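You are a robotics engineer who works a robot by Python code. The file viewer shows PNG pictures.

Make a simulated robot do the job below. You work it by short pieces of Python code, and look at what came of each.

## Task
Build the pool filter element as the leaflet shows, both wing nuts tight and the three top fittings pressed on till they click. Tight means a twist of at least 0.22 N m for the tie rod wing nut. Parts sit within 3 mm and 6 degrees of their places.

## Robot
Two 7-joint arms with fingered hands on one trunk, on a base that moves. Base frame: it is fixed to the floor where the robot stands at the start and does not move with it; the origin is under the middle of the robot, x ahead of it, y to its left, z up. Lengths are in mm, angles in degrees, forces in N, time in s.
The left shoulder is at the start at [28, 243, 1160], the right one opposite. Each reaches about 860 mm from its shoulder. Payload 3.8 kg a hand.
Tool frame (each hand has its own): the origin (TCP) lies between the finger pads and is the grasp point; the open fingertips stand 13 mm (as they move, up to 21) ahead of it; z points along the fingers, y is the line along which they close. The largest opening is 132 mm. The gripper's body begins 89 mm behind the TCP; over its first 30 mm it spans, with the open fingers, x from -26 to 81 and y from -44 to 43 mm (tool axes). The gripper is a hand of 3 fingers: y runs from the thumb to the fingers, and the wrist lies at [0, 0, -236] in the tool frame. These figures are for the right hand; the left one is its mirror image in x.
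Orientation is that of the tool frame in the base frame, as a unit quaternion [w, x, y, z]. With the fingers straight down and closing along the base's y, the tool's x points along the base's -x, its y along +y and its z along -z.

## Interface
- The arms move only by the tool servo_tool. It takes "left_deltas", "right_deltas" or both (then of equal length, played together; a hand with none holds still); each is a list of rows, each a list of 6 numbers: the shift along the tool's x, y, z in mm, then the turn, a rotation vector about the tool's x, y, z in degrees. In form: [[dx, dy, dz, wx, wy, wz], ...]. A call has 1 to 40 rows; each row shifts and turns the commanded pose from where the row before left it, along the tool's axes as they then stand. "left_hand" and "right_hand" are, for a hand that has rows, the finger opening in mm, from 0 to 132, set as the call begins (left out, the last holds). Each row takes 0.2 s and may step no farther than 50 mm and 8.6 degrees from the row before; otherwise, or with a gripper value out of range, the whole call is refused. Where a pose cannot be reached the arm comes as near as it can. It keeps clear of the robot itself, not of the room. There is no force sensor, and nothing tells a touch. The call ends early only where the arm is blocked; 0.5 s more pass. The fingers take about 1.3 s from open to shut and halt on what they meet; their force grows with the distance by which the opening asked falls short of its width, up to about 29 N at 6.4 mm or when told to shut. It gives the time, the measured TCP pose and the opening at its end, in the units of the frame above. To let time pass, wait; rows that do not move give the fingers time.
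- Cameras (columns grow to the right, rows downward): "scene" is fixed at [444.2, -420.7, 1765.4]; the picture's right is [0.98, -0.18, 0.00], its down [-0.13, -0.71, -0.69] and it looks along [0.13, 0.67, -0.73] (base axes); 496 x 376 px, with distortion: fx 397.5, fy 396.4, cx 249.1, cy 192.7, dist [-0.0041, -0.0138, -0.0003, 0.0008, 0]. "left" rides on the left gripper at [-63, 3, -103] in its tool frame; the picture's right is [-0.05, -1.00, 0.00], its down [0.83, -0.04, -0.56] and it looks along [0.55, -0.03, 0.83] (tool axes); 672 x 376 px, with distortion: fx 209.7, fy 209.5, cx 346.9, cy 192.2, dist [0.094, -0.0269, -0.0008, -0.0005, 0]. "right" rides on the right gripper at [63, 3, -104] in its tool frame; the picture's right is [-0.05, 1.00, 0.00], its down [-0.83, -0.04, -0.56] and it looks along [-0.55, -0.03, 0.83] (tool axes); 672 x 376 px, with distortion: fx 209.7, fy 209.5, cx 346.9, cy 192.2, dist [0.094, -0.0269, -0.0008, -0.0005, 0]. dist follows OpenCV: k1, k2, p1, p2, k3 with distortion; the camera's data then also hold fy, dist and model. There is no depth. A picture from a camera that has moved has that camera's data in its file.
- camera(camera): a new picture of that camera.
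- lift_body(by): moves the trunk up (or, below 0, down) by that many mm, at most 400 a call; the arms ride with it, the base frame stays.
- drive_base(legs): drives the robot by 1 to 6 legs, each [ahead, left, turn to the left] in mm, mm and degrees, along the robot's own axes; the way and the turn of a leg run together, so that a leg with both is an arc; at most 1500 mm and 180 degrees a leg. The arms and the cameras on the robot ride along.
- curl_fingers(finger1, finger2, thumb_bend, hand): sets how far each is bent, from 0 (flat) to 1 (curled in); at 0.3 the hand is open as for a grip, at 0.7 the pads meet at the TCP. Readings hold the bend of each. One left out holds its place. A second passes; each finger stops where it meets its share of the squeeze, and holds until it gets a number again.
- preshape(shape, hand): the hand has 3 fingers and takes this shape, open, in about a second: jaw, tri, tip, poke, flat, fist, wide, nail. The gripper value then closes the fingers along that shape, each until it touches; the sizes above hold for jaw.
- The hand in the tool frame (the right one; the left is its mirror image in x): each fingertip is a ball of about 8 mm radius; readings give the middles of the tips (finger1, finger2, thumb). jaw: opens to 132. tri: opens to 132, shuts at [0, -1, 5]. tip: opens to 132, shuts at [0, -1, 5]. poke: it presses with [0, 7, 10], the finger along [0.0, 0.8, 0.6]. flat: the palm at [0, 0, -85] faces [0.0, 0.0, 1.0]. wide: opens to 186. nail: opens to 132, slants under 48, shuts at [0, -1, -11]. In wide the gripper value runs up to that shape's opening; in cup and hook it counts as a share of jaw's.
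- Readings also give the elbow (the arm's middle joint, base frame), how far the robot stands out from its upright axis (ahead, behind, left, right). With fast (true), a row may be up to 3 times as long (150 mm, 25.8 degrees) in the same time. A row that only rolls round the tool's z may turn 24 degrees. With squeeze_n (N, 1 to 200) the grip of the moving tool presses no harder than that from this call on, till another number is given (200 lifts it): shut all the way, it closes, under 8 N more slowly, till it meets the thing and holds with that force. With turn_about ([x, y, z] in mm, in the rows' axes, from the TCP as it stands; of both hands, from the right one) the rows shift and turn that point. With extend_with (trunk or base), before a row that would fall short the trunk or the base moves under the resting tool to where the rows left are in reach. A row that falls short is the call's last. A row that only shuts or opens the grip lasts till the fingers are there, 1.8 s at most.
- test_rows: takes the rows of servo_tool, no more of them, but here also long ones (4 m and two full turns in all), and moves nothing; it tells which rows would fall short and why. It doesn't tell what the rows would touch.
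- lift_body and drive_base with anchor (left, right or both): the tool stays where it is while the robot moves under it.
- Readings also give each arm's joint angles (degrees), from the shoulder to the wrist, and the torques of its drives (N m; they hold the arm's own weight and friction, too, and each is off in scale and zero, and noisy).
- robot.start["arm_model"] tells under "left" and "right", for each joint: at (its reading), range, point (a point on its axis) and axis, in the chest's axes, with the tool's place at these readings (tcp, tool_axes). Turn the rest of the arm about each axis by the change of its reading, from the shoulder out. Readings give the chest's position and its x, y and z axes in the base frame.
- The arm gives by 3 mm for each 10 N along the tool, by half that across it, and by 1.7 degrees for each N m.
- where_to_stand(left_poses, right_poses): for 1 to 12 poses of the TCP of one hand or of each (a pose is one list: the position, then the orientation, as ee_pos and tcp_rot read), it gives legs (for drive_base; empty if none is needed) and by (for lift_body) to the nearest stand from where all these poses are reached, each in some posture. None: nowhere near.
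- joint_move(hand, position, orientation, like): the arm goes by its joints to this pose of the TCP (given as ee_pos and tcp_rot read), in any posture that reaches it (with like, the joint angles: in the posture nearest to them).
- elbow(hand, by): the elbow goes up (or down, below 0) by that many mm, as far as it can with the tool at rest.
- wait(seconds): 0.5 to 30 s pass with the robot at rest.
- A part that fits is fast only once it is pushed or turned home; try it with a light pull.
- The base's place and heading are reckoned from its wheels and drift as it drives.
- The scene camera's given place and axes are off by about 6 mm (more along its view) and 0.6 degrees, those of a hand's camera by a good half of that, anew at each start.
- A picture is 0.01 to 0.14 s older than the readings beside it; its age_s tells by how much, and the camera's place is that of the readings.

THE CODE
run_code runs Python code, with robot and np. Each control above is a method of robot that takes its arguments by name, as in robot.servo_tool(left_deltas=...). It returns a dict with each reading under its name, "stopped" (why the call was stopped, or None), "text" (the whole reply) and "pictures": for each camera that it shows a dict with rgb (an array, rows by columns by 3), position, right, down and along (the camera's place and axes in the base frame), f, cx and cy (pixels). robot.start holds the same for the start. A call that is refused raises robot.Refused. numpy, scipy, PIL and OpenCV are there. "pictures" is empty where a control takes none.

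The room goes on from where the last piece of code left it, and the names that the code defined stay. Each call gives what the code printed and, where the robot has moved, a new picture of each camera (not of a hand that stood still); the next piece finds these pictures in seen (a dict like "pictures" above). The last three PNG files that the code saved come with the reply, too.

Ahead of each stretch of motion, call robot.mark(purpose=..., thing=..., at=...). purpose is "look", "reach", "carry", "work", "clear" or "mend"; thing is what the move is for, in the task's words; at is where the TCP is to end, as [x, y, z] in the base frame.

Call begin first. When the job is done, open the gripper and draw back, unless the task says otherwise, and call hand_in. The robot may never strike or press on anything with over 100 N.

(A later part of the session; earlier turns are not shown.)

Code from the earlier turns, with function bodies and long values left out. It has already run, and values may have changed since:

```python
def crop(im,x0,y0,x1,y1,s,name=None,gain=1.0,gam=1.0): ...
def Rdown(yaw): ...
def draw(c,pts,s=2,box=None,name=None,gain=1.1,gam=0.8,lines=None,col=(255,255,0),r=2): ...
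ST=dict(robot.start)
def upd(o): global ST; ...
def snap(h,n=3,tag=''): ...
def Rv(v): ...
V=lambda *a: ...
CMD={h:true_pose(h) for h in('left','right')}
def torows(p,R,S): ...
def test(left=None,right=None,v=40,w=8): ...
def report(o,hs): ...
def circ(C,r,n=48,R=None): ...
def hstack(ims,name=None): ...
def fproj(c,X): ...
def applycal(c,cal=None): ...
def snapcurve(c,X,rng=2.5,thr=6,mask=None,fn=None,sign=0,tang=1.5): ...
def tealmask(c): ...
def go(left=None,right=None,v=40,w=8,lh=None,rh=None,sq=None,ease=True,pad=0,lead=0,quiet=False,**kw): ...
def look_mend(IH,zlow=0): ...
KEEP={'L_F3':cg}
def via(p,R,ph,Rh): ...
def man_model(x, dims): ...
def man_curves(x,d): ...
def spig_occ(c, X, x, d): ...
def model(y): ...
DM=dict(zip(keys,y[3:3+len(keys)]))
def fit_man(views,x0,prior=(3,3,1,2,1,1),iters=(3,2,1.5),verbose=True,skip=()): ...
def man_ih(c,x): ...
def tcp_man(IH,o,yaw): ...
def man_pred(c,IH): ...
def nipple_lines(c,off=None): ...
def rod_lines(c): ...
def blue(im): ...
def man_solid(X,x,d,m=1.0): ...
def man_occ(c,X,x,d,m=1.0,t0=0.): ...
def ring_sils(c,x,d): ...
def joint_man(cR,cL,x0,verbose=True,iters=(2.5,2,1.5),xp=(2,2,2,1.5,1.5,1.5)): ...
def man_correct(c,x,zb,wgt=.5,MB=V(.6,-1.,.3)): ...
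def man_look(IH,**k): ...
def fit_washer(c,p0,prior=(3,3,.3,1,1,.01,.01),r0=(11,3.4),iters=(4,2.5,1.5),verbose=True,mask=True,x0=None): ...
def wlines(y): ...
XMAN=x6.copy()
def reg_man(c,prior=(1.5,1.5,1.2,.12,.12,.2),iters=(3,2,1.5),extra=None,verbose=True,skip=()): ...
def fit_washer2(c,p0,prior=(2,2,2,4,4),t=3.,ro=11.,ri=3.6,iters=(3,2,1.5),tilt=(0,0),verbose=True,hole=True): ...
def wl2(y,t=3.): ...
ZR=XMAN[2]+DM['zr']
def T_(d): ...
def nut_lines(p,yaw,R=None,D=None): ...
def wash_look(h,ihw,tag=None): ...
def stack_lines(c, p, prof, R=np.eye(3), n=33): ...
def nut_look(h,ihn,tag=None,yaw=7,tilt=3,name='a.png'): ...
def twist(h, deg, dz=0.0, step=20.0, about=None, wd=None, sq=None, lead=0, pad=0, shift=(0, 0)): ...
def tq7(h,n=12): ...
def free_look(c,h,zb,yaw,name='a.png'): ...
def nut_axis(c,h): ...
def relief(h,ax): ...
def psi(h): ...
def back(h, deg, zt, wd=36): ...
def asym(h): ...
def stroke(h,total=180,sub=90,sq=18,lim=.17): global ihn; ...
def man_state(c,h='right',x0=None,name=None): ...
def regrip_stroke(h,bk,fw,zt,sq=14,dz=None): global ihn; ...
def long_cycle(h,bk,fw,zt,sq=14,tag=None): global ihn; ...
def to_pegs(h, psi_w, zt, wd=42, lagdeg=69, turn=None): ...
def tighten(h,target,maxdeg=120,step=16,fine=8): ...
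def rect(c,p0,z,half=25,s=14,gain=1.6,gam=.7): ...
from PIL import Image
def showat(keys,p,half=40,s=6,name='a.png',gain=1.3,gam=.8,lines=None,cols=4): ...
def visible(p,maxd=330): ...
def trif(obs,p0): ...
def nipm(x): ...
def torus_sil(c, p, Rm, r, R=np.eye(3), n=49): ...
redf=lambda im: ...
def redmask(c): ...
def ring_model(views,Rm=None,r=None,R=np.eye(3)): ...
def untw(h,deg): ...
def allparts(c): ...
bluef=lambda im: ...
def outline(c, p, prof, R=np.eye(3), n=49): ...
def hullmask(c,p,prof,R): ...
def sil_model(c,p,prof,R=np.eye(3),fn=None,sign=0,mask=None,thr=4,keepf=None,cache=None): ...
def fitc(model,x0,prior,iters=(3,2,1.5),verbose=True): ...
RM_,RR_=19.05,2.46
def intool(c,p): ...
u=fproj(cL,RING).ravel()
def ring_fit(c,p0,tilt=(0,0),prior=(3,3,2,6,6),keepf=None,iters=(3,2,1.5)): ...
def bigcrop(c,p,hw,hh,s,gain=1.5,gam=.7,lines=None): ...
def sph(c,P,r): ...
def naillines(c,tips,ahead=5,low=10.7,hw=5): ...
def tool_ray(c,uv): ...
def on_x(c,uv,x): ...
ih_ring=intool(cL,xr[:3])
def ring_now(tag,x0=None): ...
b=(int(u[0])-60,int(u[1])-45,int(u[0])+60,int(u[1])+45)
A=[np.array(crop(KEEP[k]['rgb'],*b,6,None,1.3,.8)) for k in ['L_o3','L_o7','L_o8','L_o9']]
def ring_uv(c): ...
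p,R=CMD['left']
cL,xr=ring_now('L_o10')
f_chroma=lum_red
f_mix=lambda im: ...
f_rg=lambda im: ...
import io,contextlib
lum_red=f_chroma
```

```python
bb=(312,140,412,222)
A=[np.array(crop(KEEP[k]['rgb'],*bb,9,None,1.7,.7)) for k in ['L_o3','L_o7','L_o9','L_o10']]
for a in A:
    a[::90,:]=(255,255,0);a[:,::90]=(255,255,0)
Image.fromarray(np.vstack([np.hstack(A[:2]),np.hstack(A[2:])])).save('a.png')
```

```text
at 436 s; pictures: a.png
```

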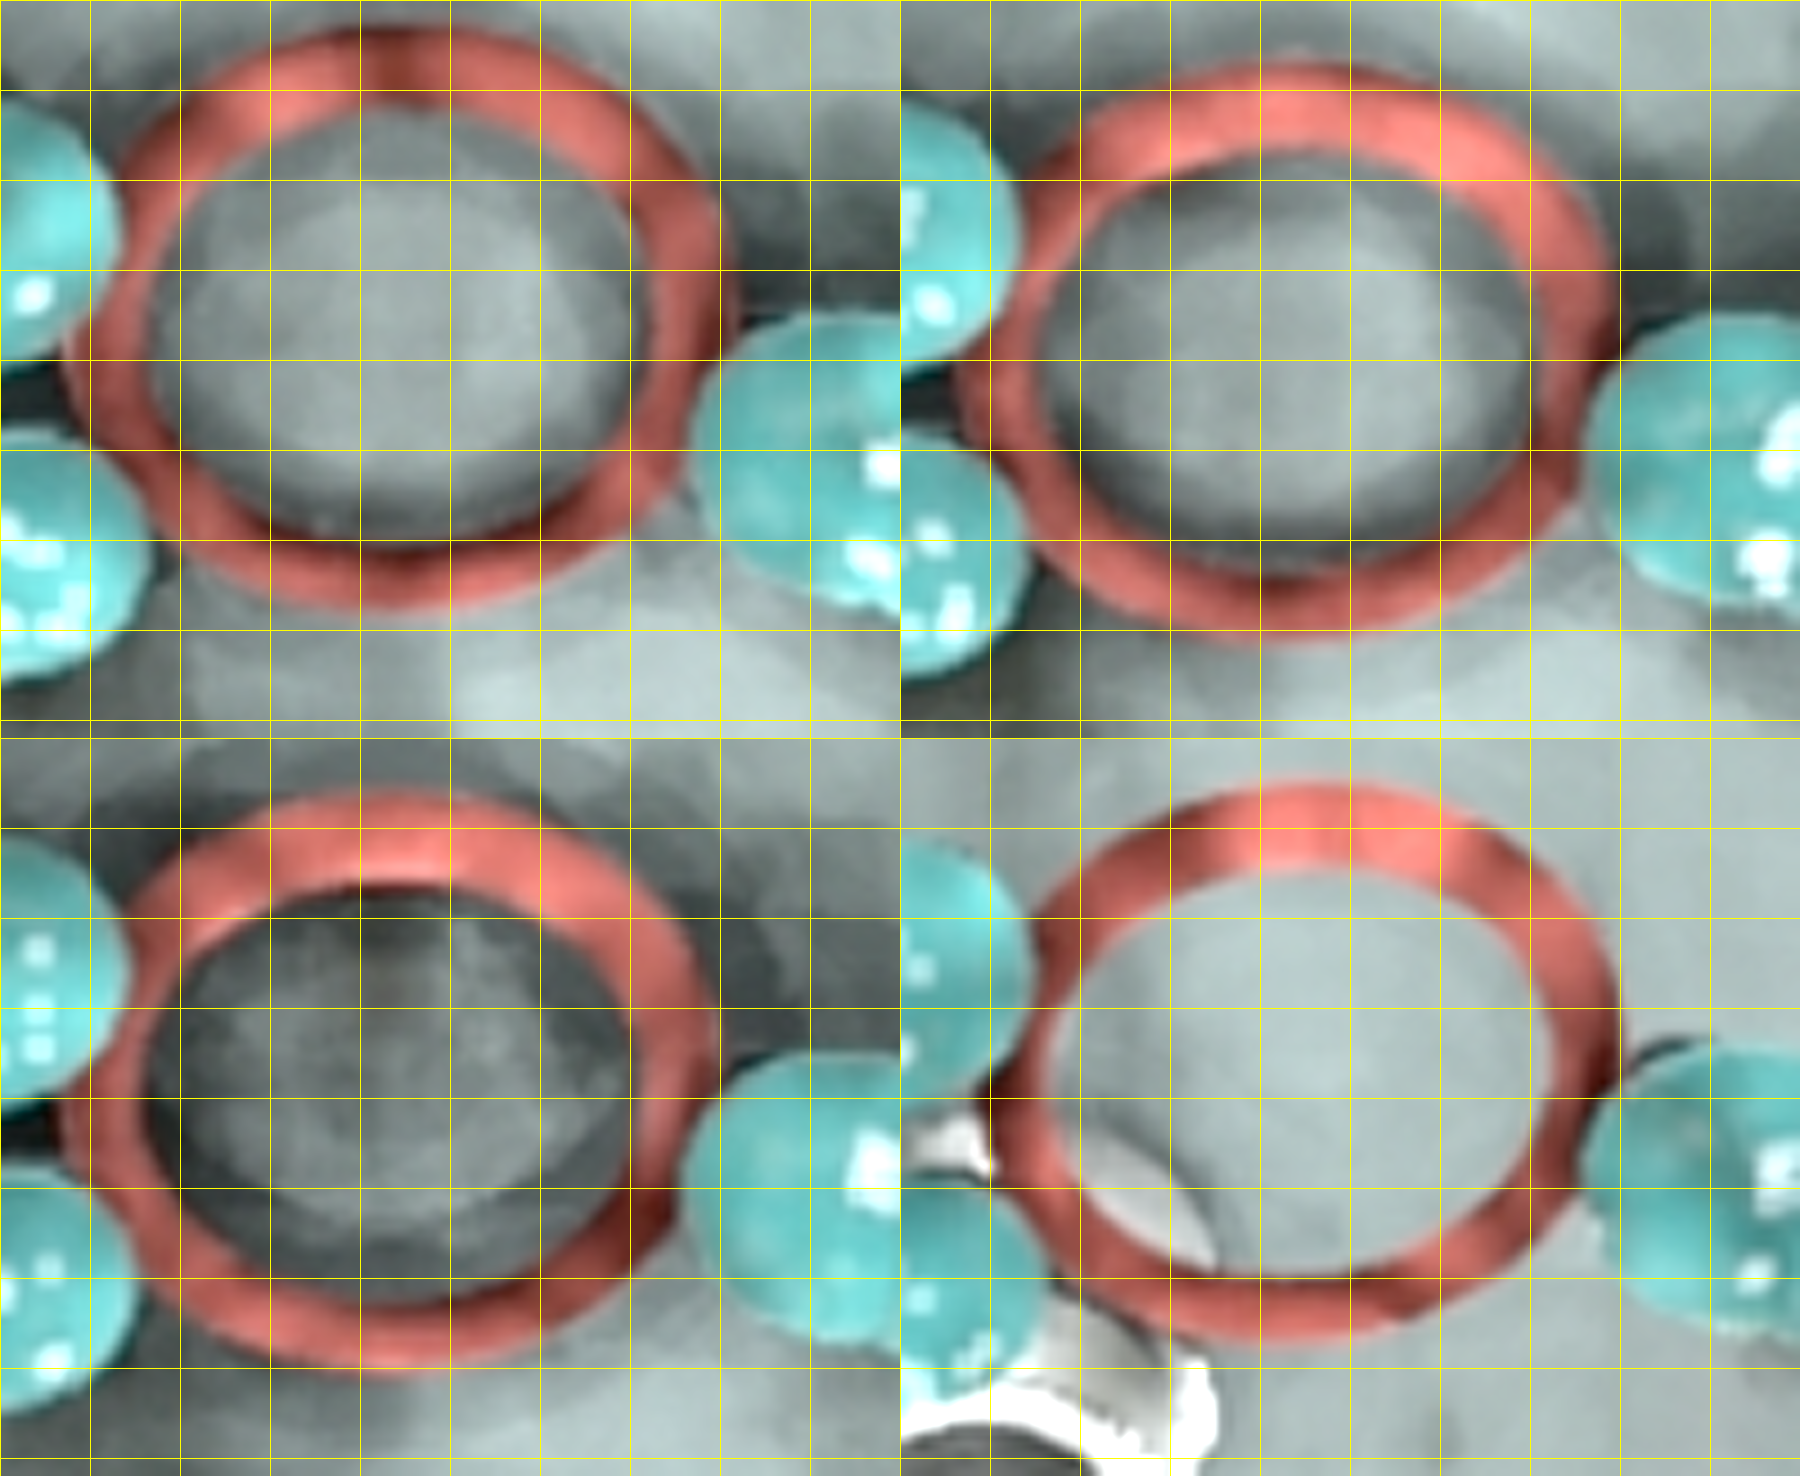

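```python
lum_red=f_rg
def ring_rep(k):
    c=KEEP[k]
    with contextlib.redirect_stdout(io.StringIO()):
        x=ring_fit(c,c['tool'][0]+c['tool'][1]@V(.5,-.9,-1.5),iters=(4,2,1.5))
    t=intool(c,x[:3]);n=Rv(V(x[3],x[4],0))[:,2]@c['tool'][1]
    zz=[t[2]-(n[0]*(a-t[0])+n[1]*(b_-t[1]))/n[2] for a,b_ in((-9,16),(9,16),(0,-20))]
    print(k,t,np.round(x[3:],1),'z near,far,thumb',np.round(zz,1));return x
def gridcmp(keys,name='a.png'):
    A=[np.array(crop(KEEP[k]['rgb'],*bb,9,None,1.5,.75)) for k in keys]
    for a in A: a[::90,:]=(255,255,0);a[:,::90]=(255,255,0)
    Image.fromarray(np.hstack(A)).save(name)
p,R=CMD['left']
go(left=[(V(718,200,930),R)],v=12)
KEEP['L_o11']=applycal(snap('left',n=6))
ring_rep('L_o10');ring_rep('L_o11');gridcmp(['L_o10','L_o11'])
```

```text
left t=437.5 at [718.6 201.5 926.7] err [ 0.6  1.5 -3.3] rot [0.33, -0.24, 0.23] read- [-0.5  0.6 -0.3] w 33.5 tips [[-12.0, 25.7, -11.8], [11.4, 24.1, -10.7], [0.1, -27.6, -10.1]]
    j [107.3, 35.6, -90.9, 74.1, -77.4, 77.6, -121.0] tq [17.25, 4.81, 4.53, -1.31, 0.04, 0.16, -0.1] chest [ 178.6  154.9 1164.4]
L_o10 [ 0.7 -1.1 -0.8] [-2. -4.] z near,far,thumb [-2.3 -1.6  0.4]
L_o11 [ 0.6 -1.1 -0.8] [-2.3 -4.2] z near,far,thumb [-2.4 -1.6  0.5]
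at 437 s; pictures: scene, left, a.png
```

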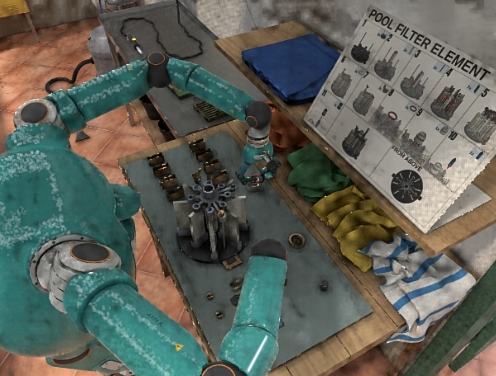

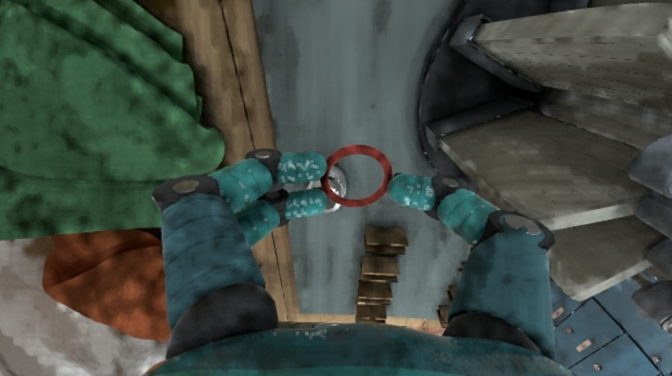

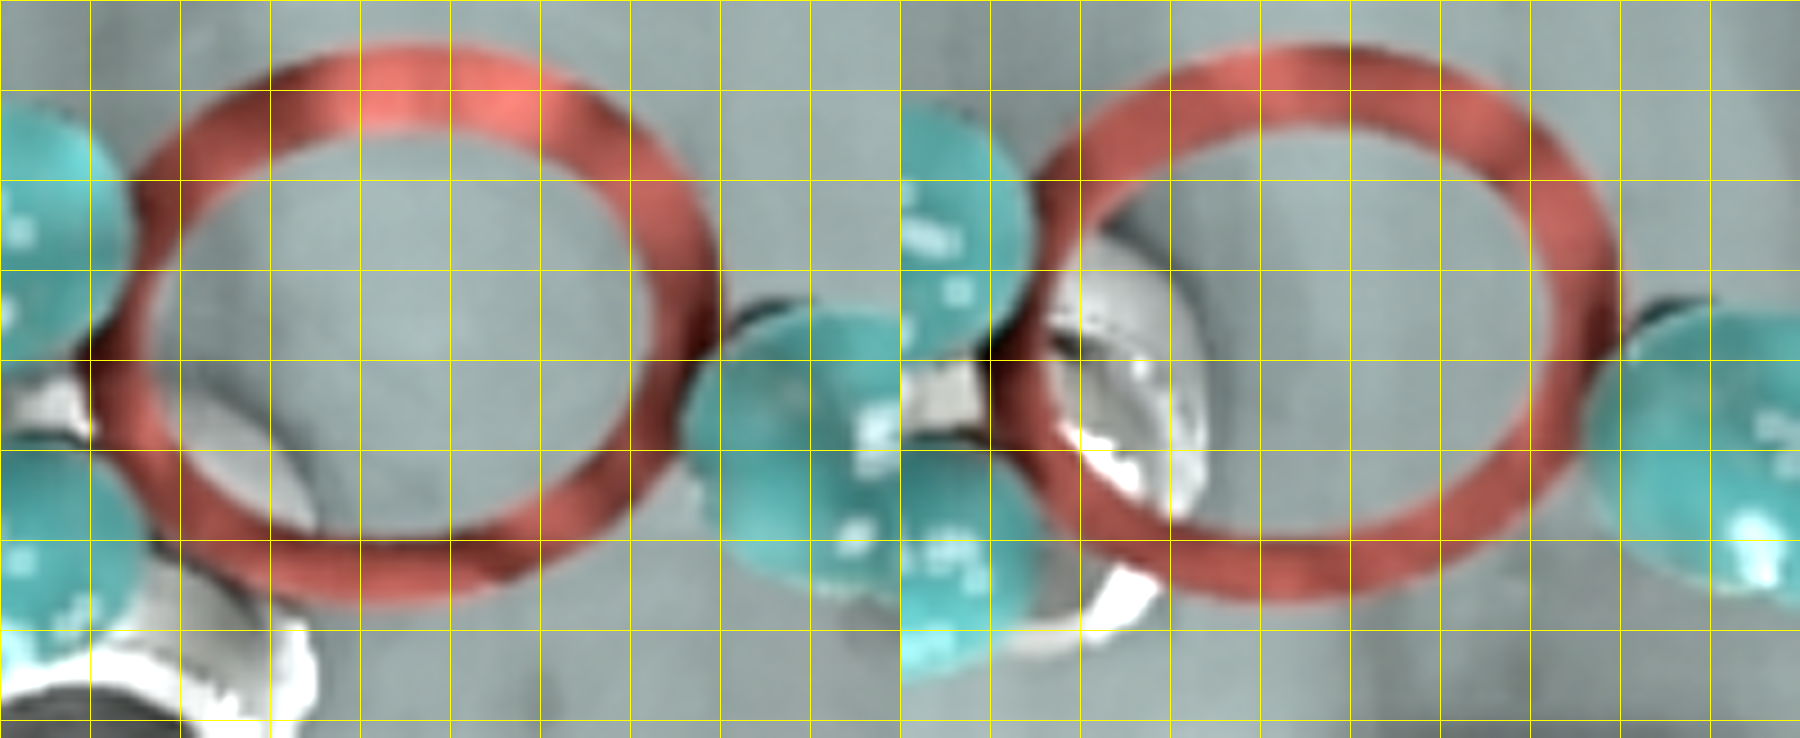

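```python
ih_ring=V(.6,-1.1,-.8)
R=Rdown(-90)
wl=[(V(712,192,1024),R,50),(V(560,164,1024),R,10),(V(548.8,162.5,1018.5),R)]
test(left=wl)
go(left=wl,v=21)
cL=applycal(snap('left',n=4));KEEP['L_o12']=cL
def behind_ring(c,p):
    def f(X):
        U=fproj(c,X);Q=fproj(c,circ(p,RM_,145));return np.linalg.norm(U[:,None]-Q[None],axis=2).min(1)<7.5
    return f
pr_=cL['tool'][0]+cL['tool'][1]@ih_ring
reg_man(cL,extra=behind_ring(cL,pr_))
x=ring_rep('L_o12');print('ring',np.round(x[:3],2),'off spigot',np.round(x[:3]-V(XMAN[0],XMAN[1],1005.9),2),'tcp',cL['tool'][0])
cs=man_curves(XMAN,DM)
draw(cL,None,7,(260,110,460,240),'a.png',1.4,.75,lines=list(cs.values())+torus_sil(cL,x[:3],RM_,RR_,Rv(V(x[3],x[4],0))),col=(0,255,0))
```

```text
8 rows: every row is in reach
left fingertips at the last pose, as now bent (base frame): [[501.0, 319.0, 1026.0], [493.0, 341.0, 1026.0], [448.0, 314.0, 1026.0]]
left t=440.7 at [ 548.7  165.3 1015.1] err [-0.1  2.8 -3.4] rot [0.07, 0.01, 0.29] read- [-0.7 -0.4 -0.3] w 33.0 tips [[-12.0, 25.7, -11.8], [11.4, 24.1, -10.7], [0.4, -25.6, -11.6]]
    j [120.4, 43.7, -86.2, 110.5, -70.6, 78.5, -90.6] tq [13.61, 4.07, 4.89, -2.13, 0.02, 0.03, -0.01] chest [ 179.2  155.3 1163.4]
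reg_man left [0.81, -1.19, 1.31, -0.03, -0.05, 0.18]
L_o12 [-0.5  0.1 -1.6] [-4.8 -3.1] z near,far,thumb [-3.2 -1.6 -0.4]
ring [ 548.8  164.8 1016.7] off spigot [ 0.5 -0.3 10.8] tcp [ 548.7  165.3 1015.1]
at 441 s; pictures: scene, left, a.png
```

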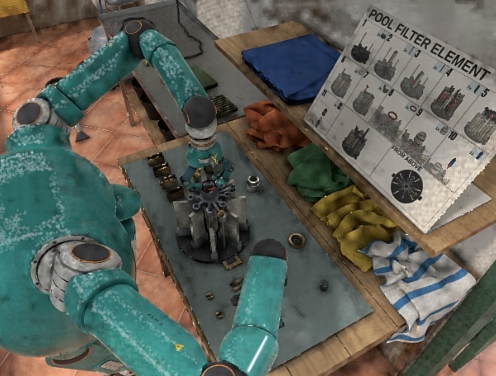

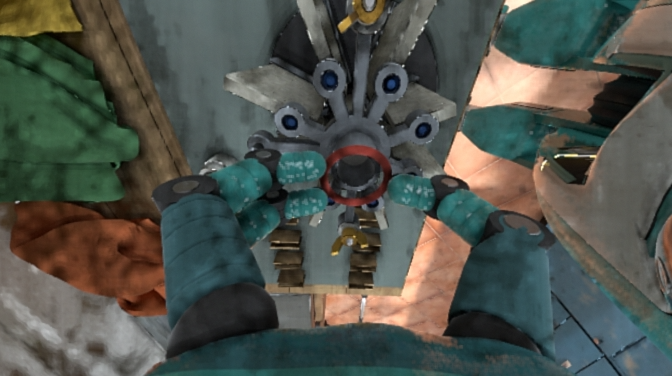

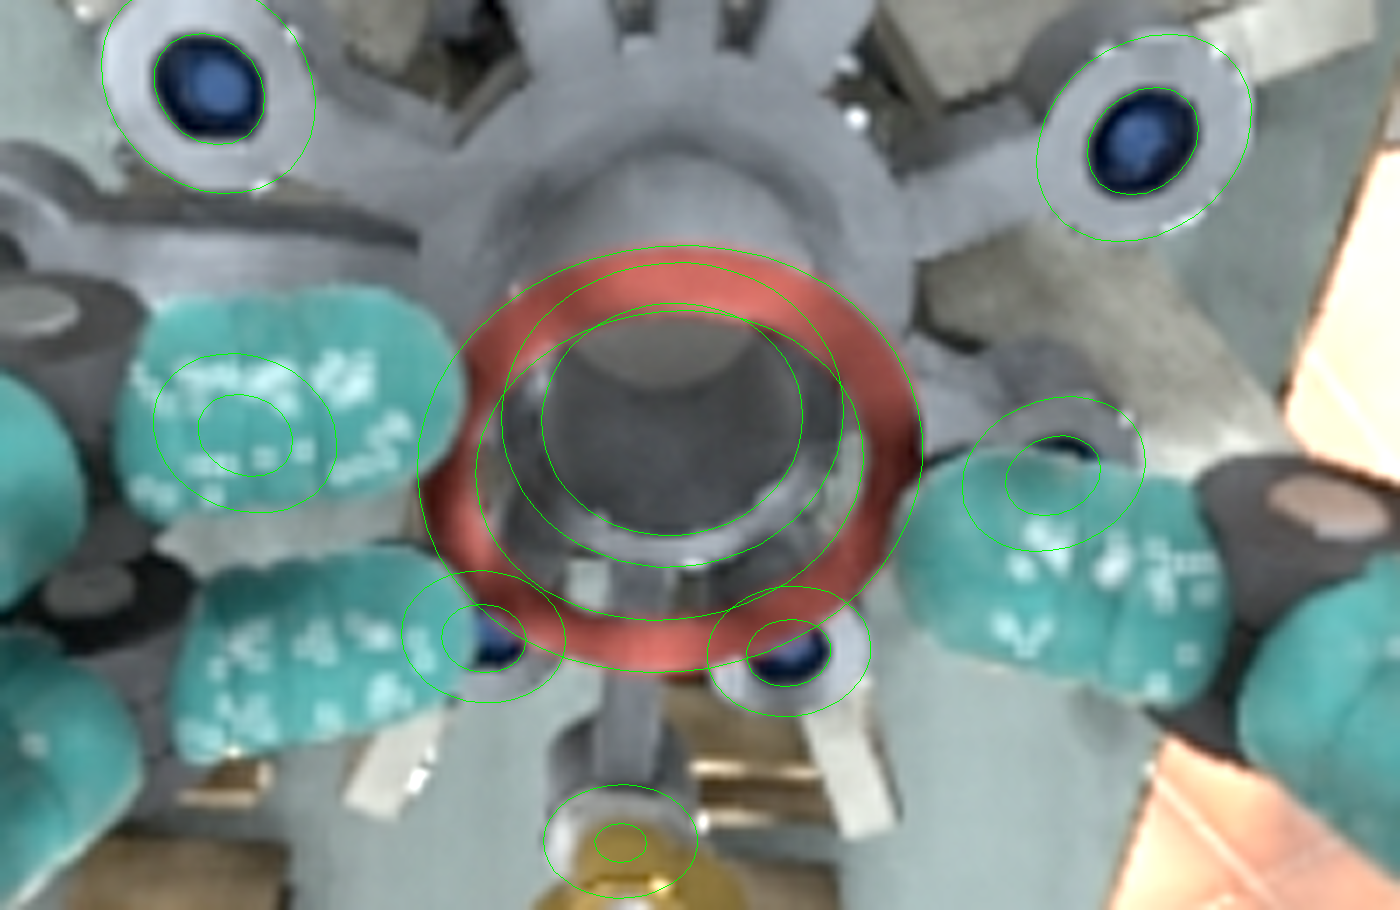

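```python
p,R=CMD['left']
go(left=[(p+V(-.5,.3,-5),R,2),(p+V(-.5,.3,-18),R)],v=6)
cL=applycal(snap('left',n=4));KEEP['L_o13']=cL
pr_=cL['tool'][0]+cL['tool'][1]@ih_ring
reg_man(cL,extra=behind_ring(cL,pr_))
x=ring_fit(cL,pr_+cL['dv'][:3],keepf=lambda L:~spig_occ(cL,L,XMAN,DM));print('ring',np.round(x,2),'off spigot',np.round(x[:3]-V(XMAN[0],XMAN[1],1005.9),2),'in tool',intool(cL,x[:3]-cL['dv'][:3]))
cs=man_curves(XMAN,DM)
hstack([draw(cL,None,7,(300,120,420,230),None,1.4,.75,lines=[cs['sp'],cs['si']]+torus_sil(cL,x[:3],RM_,RR_,Rv(V(x[3],x[4],0))),col=(0,255,0)),crop(cL['rgb'],300,120,420,230,7,None,1.4,.75)],'a.png')
```

```text
left t=442.0 at [ 549.   164.6 1003.1] err [0.7 1.8 2.6] rot [0.01, 0.01, 0.25] read- [-1.8 -2.2 -1.7] w 35.2 tips [[-12.5, 26.0, -10.7], [11.6, 25.8, -10.9], [0.6, -25.4, -14.1]]
    j [119.1, 43.1, -86.9, 110.8, -72.2, 77.5, -90.2] tq [11.0, 2.63, 2.11, -0.91, -0.13, -0.28, -0.03] chest [ 178.4  155.2 1163. ]
reg_man left [0.28, -1.5, 0.87, 0.02, 0.01, 0.2]
[549.87, 163.48, 1006.18, 6.73, 3.17] +- [0.12, 0.33, 0.67, 1.14, 1.24] 
ring [ 549.9  163.5 1006.2    6.7    3.2] off spigot [ 1.6 -1.7  0.3] in tool [ 0.4  0.6 -2.2]
at 442 s; pictures: scene, left, a.png
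```

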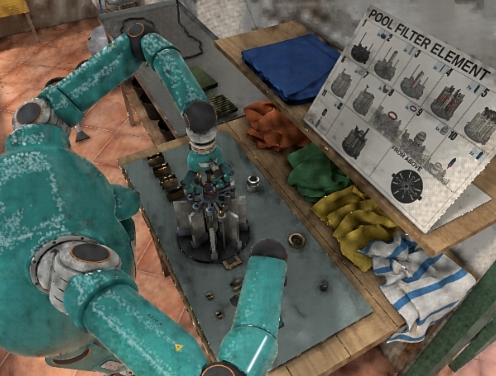

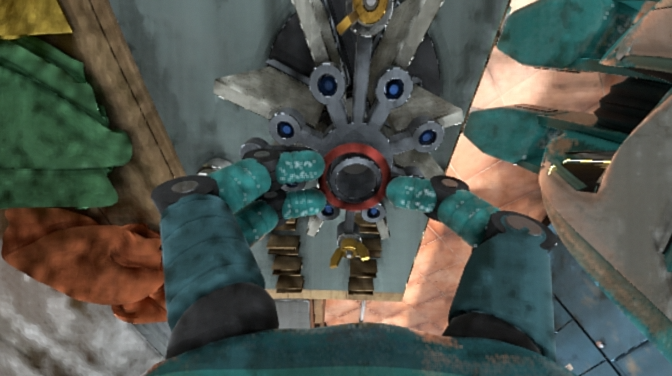

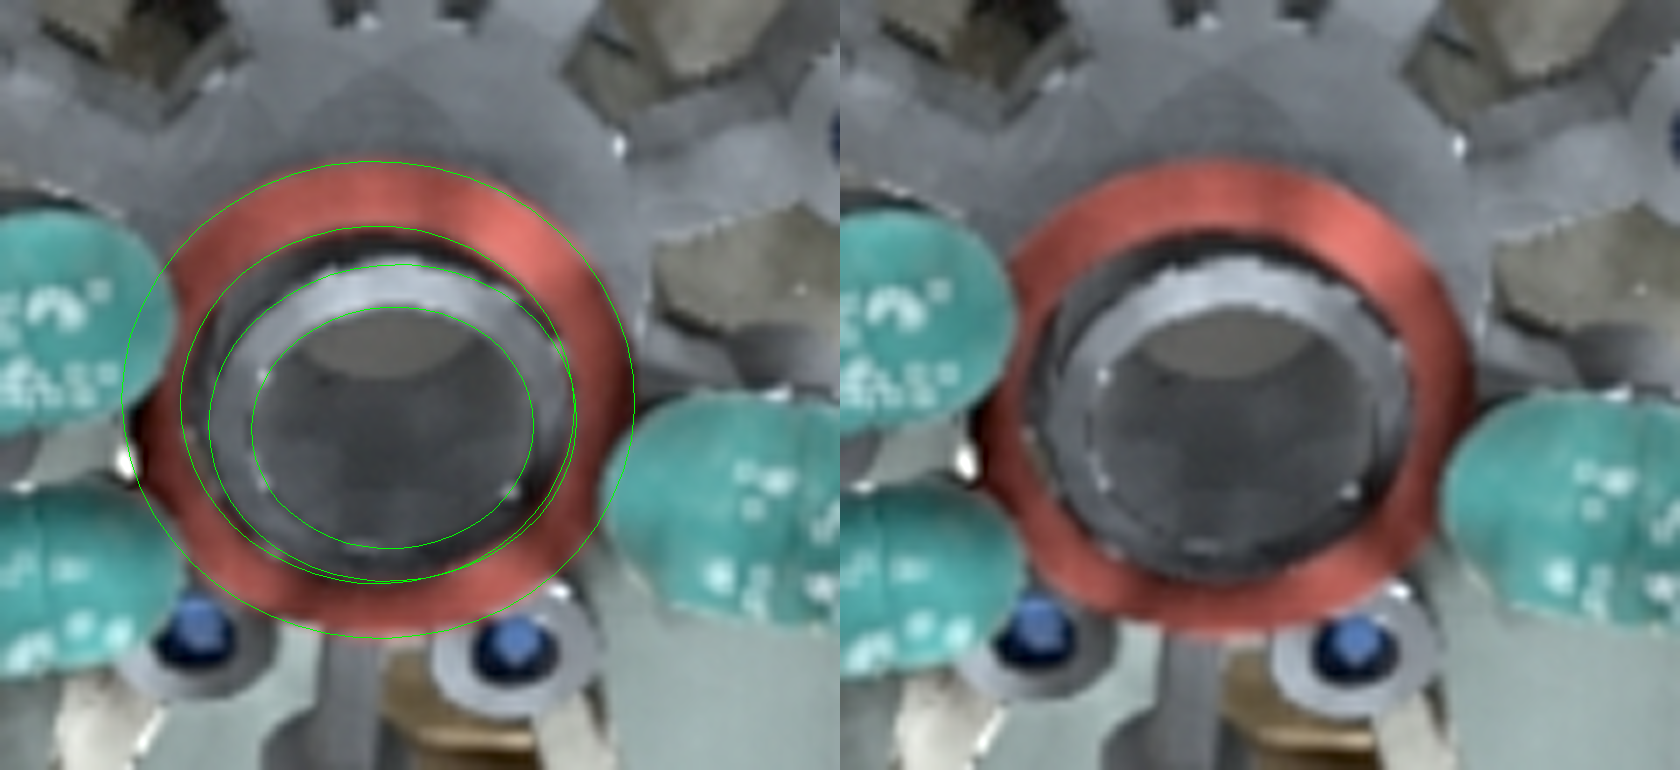

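```python
p,R=CMD['left']
q=p+V(-1.5,1.7,0)
S=[(p+V(-.6,.7,4),R),(q+V(0,0,5),R),(q+V(0,0,2),R),(q+V(0,0,-2),R)]
o=upd(robot.servo_tool(left_deltas=torows(p,R,S)));CMD['left']=S[-1];report(o,['left'])
def ring_on(tag,p0=None):
    c=applycal(snap('left',n=4));KEEP[tag]=c
    pr_=c['tool'][0]+c['tool'][1]@ih_ring if p0 is None else p0
    reg_man(c,extra=behind_ring(c,pr_))
    x=ring_fit(c,pr_+(c['dv'][:3] if p0 is None else 0),keepf=lambda L:~spig_occ(c,L,XMAN,DM),iters=(4,2,1.5));print('off spigot',np.round(x[:3]-V(XMAN[0],XMAN[1],1005.9),2),'tilt',np.round(x[3:],1),'in tool',intool(c,x[:3]-c['dv'][:3]))
    cs=man_curves(XMAN,DM);uu=fproj(c,x[:3]).ravel();b=(int(uu[0])-60,int(uu[1])-55,int(uu[0])+60,int(uu[1])+55)
    hstack([draw(c,None,7,b,None,1.4,.75,lines=[cs['sp'],cs['si']]+torus_sil(c,x[:3],RM_,RR_,Rv(V(x[3],x[4],0))),col=(0,255,0)),crop(c['rgb'],*b,7,None,1.4,.75)],'a.png');return c,x
cL,x=ring_on('L_o14')
```

```text
left t=443.3 at [549.  165.8 998.3] err [ 2.2  1.3 -0.2] rot [0.07, 0.11, 0.26] read- [-1.4 -0.3 -0.8] w 35.1 tips [[-11.7, 25.5, -10.7], [11.2, 24.5, -12.2], [0.7, -25.5, -12.8]]
    j [118.7, 43.4, -87.0, 111.3, -72.7, 77.2, -89.9] tq [11.82, 3.71, 2.74, 0.06, 0.02, 0.28, 0.01] chest [ 179.5  155.5 1165.2]
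reg_man left [0.2, -1.04, 1.37, -0.07, -0.08, 0.18]
[548.87, 164.36, 1000.68, 0.63, 5.08] +- [0.33, 0.53, 1.69, 4.27, 3.71] 
off spigot [ 0.6 -0.8 -5.2] tilt [0.6 5.1] in tool [-0.4 -0.3 -1. ]
at 443 s; pictures: scene, left, a.png
```

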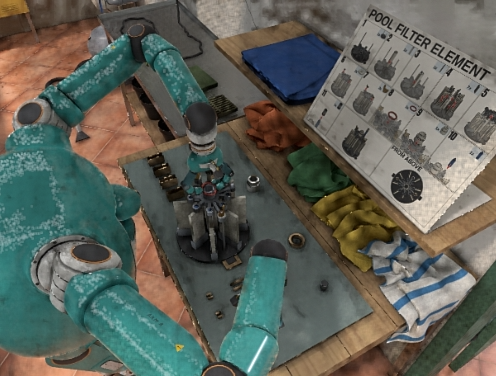

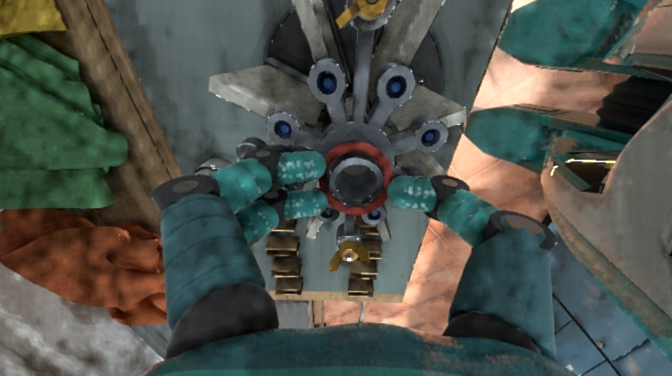

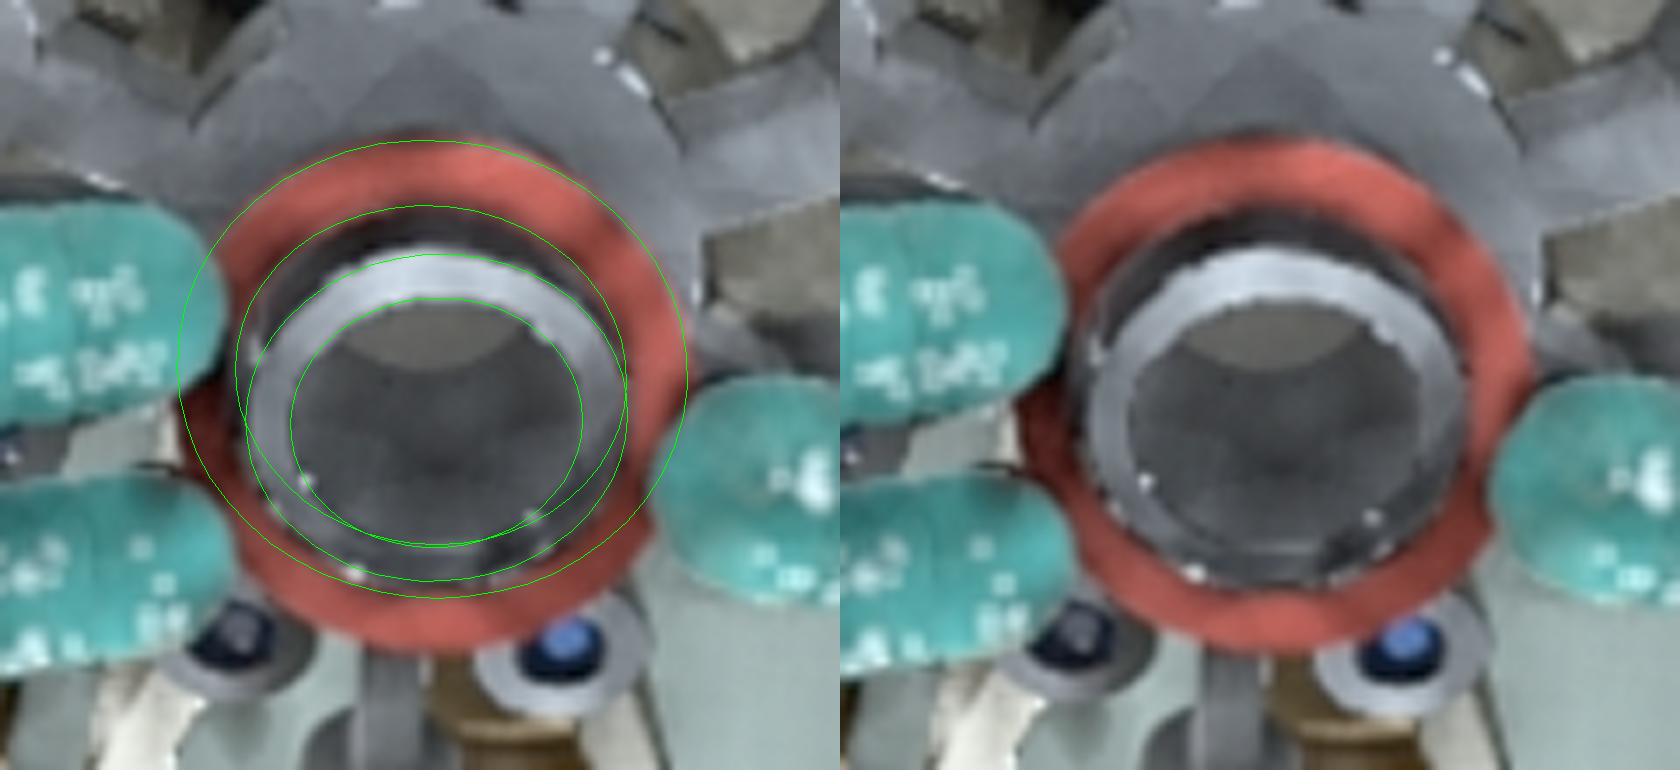

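```python
c=KEEP['L_o14']
for t0 in (12,18,24):
    x=ring_fit(c,V(548.9,164.5,1003),tilt=(t0,3),prior=(3,3,3,10,10),iters=(4,2,1.5));print('off spigot',np.round(x[:3]-V(XMAN[0],XMAN[1],1005.9),2),'in tool',intool(c,x[:3]-c['dv'][:3]))
Rr=Rv(V(x[3],x[4],0));Cc=circ(x[:3],RM_,25,Rr)[:-1]
print([(int(np.degrees(np.arctan2(q[1]-XMAN[1],q[0]-XMAN[0]))),round(float(np.hypot(q[0]-XMAN[0],q[1]-XMAN[1])),1),round(float(q[2]-1005.9),1)) for q in Cc])
cs=man_curves(XMAN,DM)
hstack([draw(c,None,7,(300,120,420,230),None,1.4,.75,lines=[cs['sp'],cs['si']]+torus_sil(c,x[:3],RM_,RR_,Rr),col=(0,255,0)),crop(c['rgb'],300,120,420,230,7,None,1.4,.75)],'a.png')
```

```text
[549.21, 163.78, 1004.84, 17.02, 8.2] +- [0.13, 0.28, 0.64, 2.03, 1.79] 
off spigot [ 0.9 -1.4 -1.1] in tool [-1.   0.  -5.2]
[549.2, 163.81, 1004.75, 17.32, 8.23] +- [0.13, 0.28, 0.64, 2.06, 1.83] 
off spigot [ 0.9 -1.3 -1.1] in tool [-1.   0.  -5.1]
[549.19, 163.85, 1004.66, 17.64, 8.26] +- [0.13, 0.27, 0.64, 2.11, 1.88] 
off spigot [ 0.9 -1.3 -1.2] in tool [-0.9  0.  -5. ]
[(-2, 19.7, -3.9), (11, 19.6, -2.3), (25, 19.2, -0.7), (39, 18.7, 0.9), (53, 18.1, 2.4), (69, 17.5, 3.6), (85, 16.9, 4.5), (102, 16.5, 5.0), (119, 16.4, 5.1), (137, 16.6, 4.7), (154, 17.0, 4.0), (170, 17.5, 2.9), (-174, 18.1, 1.5), (-159, 18.6, -0.1), (-145, 19.0, -1.8), (-131, 19.3, -3.4), (-117, 19.4, -4.9), (-103, 19.5, -6.1), (-88, 19.5, -7.0), (-74, 19.5, -7.5), (-59, 19.5, -7.6), (-44, 19.6, -7.2), (-30, 19.7, -6.4), (-16, 19.8, -5.3)]
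at 443 s; pictures: a.png
```

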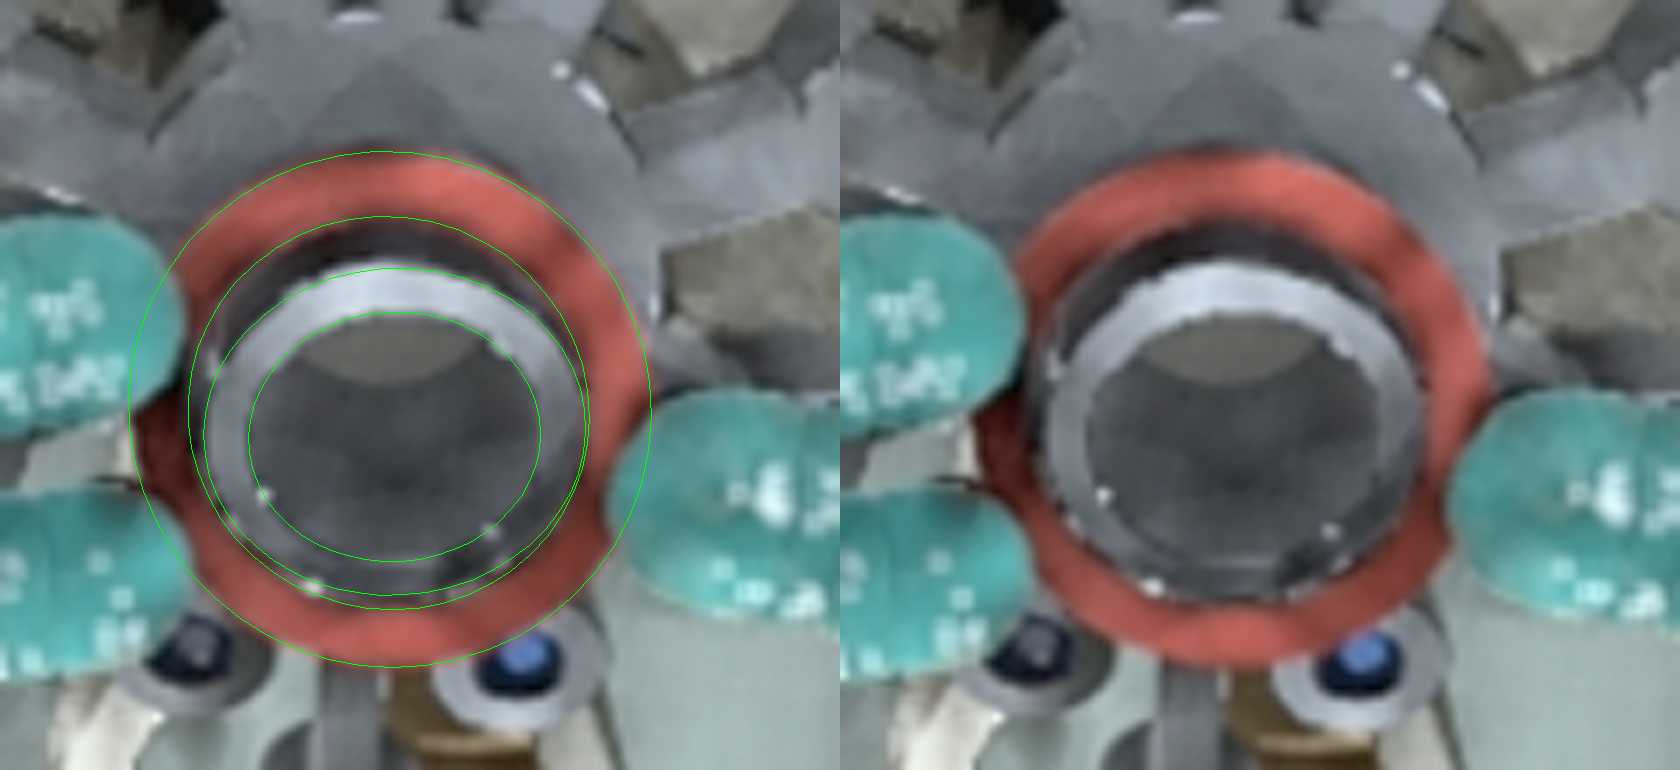

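```python
p,R=CMD['left']
d115=V(np.cos(np.radians(112)),np.sin(np.radians(112)),0);piv=p+V(0,0,4)
def pose_about(p,R,piv,rvec,sh): Q=Rv(np.array(rvec,float));return piv+Q@(p-piv)+sh,Q@R
rt=V(-6,-2.9,0)
S=[pose_about(p,R,piv,rt*.5,d115*1.2+V(0,0,1)),pose_about(p,R,piv,rt,d115*2.4+V(0,0,1.5)),pose_about(p,R,piv,rt,d115*2.4+V(0,0,-1.5)),pose_about(p,R,piv,rt,d115*2.4+V(0,0,-4.5))]
o=upd(robot.servo_tool(left_deltas=torows(p,R,S)));CMD['left']=S[-1];report(o,['left'])
c=applycal(snap('left',n=4));KEEP['L_o15']=c
reg_man(c,extra=behind_ring(c,V(548.5,165,1000)))
cs=man_curves(XMAN,DM)
hstack([draw(c,None,7,(300,120,420,230),None,1.4,.75,lines=[cs['sp'],cs['si']],col=(0,255,0)),crop(c['rgb'],300,120,420,230,7,None,1.4,.75)],'a.png')
```

```text
left t=444.3 at [548.8 167.2 992.3] err [ 2.7  0.9 -1.7] rot [-0.07, 0.02, 0.18] read- [-2.3  0.1 -1.5] w 33.7 tips [[-11.7, 25.5, -10.7], [11.8, 23.8, -11.2], [0.5, -27.0, -12.1]]
    j [116.5, 47.9, -86.4, 117.6, -78.2, 71.1, -87.2] tq [12.45, 3.35, 3.82, -0.13, 0.4, 0.28, 0.03] chest [ 179.7  155.4 1165.2]
reg_man left [-0.42, -0.74, 1.2, -0.14, 0.06, 0.33]
at 444 s; pictures: scene, left, a.png
```

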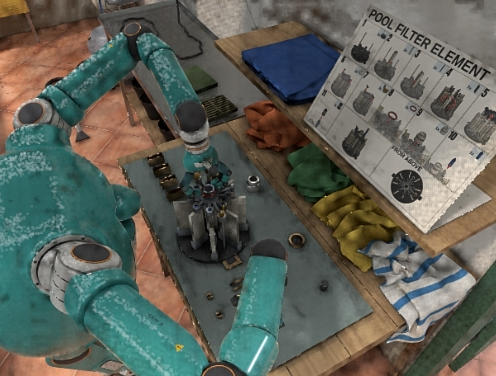

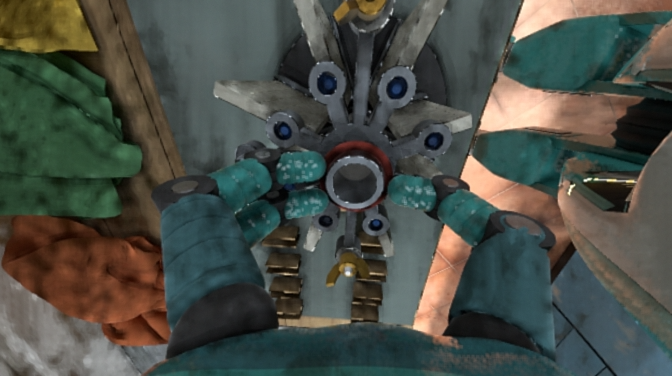

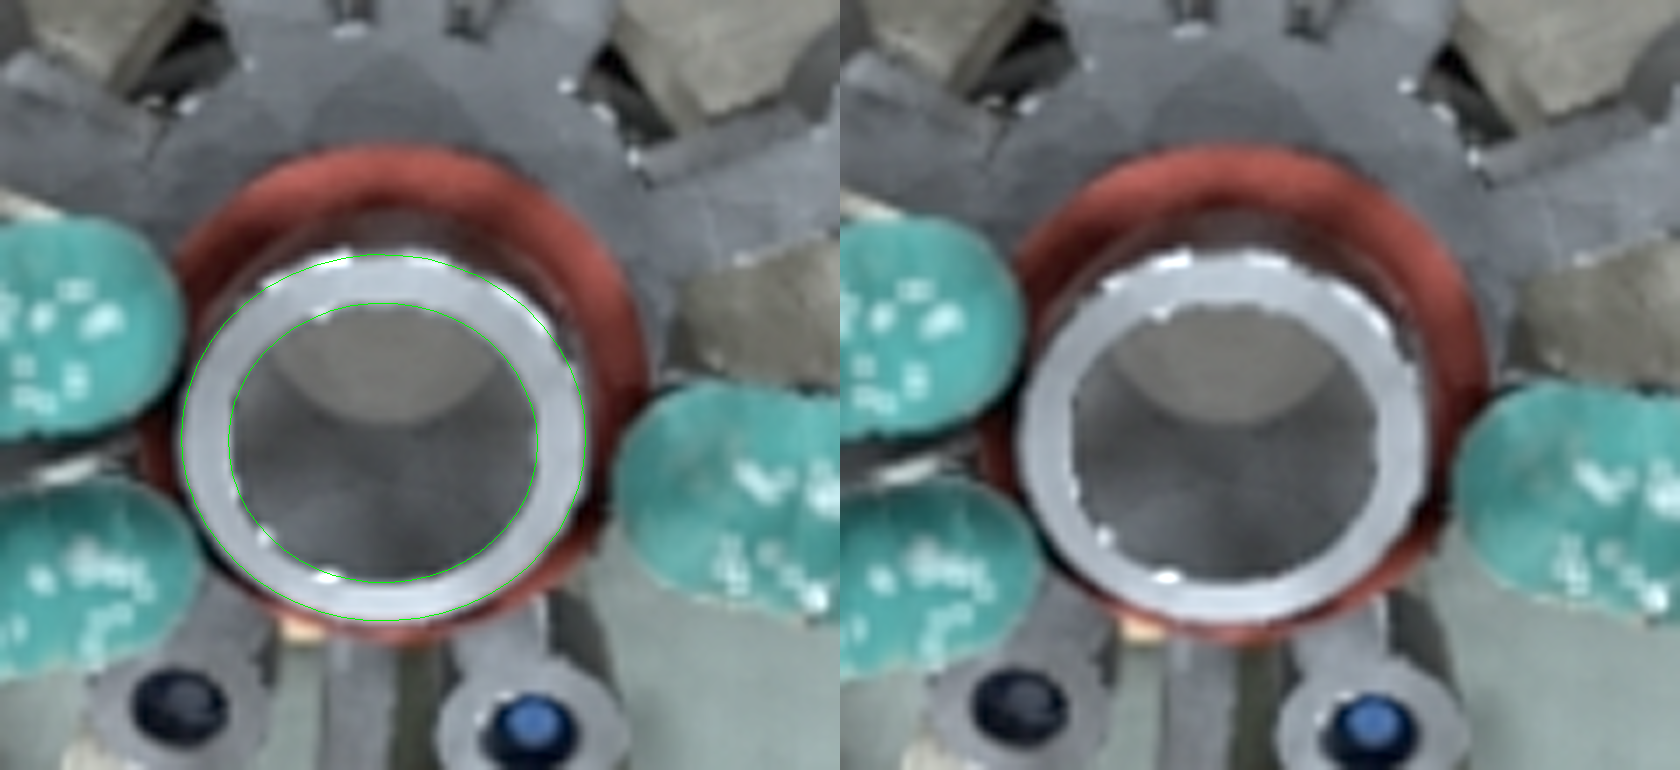

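```python
p,R=CMD['left']
go(left=[(p-d115*1.0+V(0,0,-12),R)],v=6)
c=applycal(snap('left',n=4));KEEP['L_o16']=c
reg_man(c,extra=behind_ring(c,V(548.5,165,985)))
pz=V(XMAN[0],XMAN[1],ZR+RR_)
x=ring_fit(c,pz+V(0,0,3),tilt=(5,3),prior=(.7,.7,4,8,8),keepf=lambda L:~spig_occ(c,L,XMAN,DM),iters=(4,2,1.5));print(np.round(x[:3]-pz,1))
cs=man_curves(XMAN,DM)
hstack([draw(c,None,7,(300,120,420,230),None,1.6,.7,lines=[cs['sp'],cs['si']]+torus_sil(c,pz,RM_,RR_),col=(0,255,0)),crop(c['rgb'],300,120,420,230,7,None,1.6,.7)],'a.png')
```

```text
left t=445.3 at [548.5 166.6 981. ] err [ 2.   1.2 -1.1] rot [-0.1, -0.0, 0.4] read- [-2.6  0.4 -0.1] w 33.7 tips [[-11.7, 25.5, -10.7], [11.8, 23.8, -11.2], [0.5, -27.0, -12.1]]
    j [115.4, 47.4, -87.2, 117.9, -79.9, 70.2, -86.6] tq [12.44, 3.12, 4.04, -0.2, 0.51, 0.21, 0.03] chest [ 179.6  155.5 1165.3]
reg_man left [-0.15, -0.14, 0.52, -0.03, 0.02, 0.1]
[547.96, 165.36, 985.45, 1.06, 0.01] +- [0.23, 0.4, 2.44, 6.3, 4.74] 
[-0.4  0.2  5.4]
at 445 s; pictures: scene, left, a.png
```

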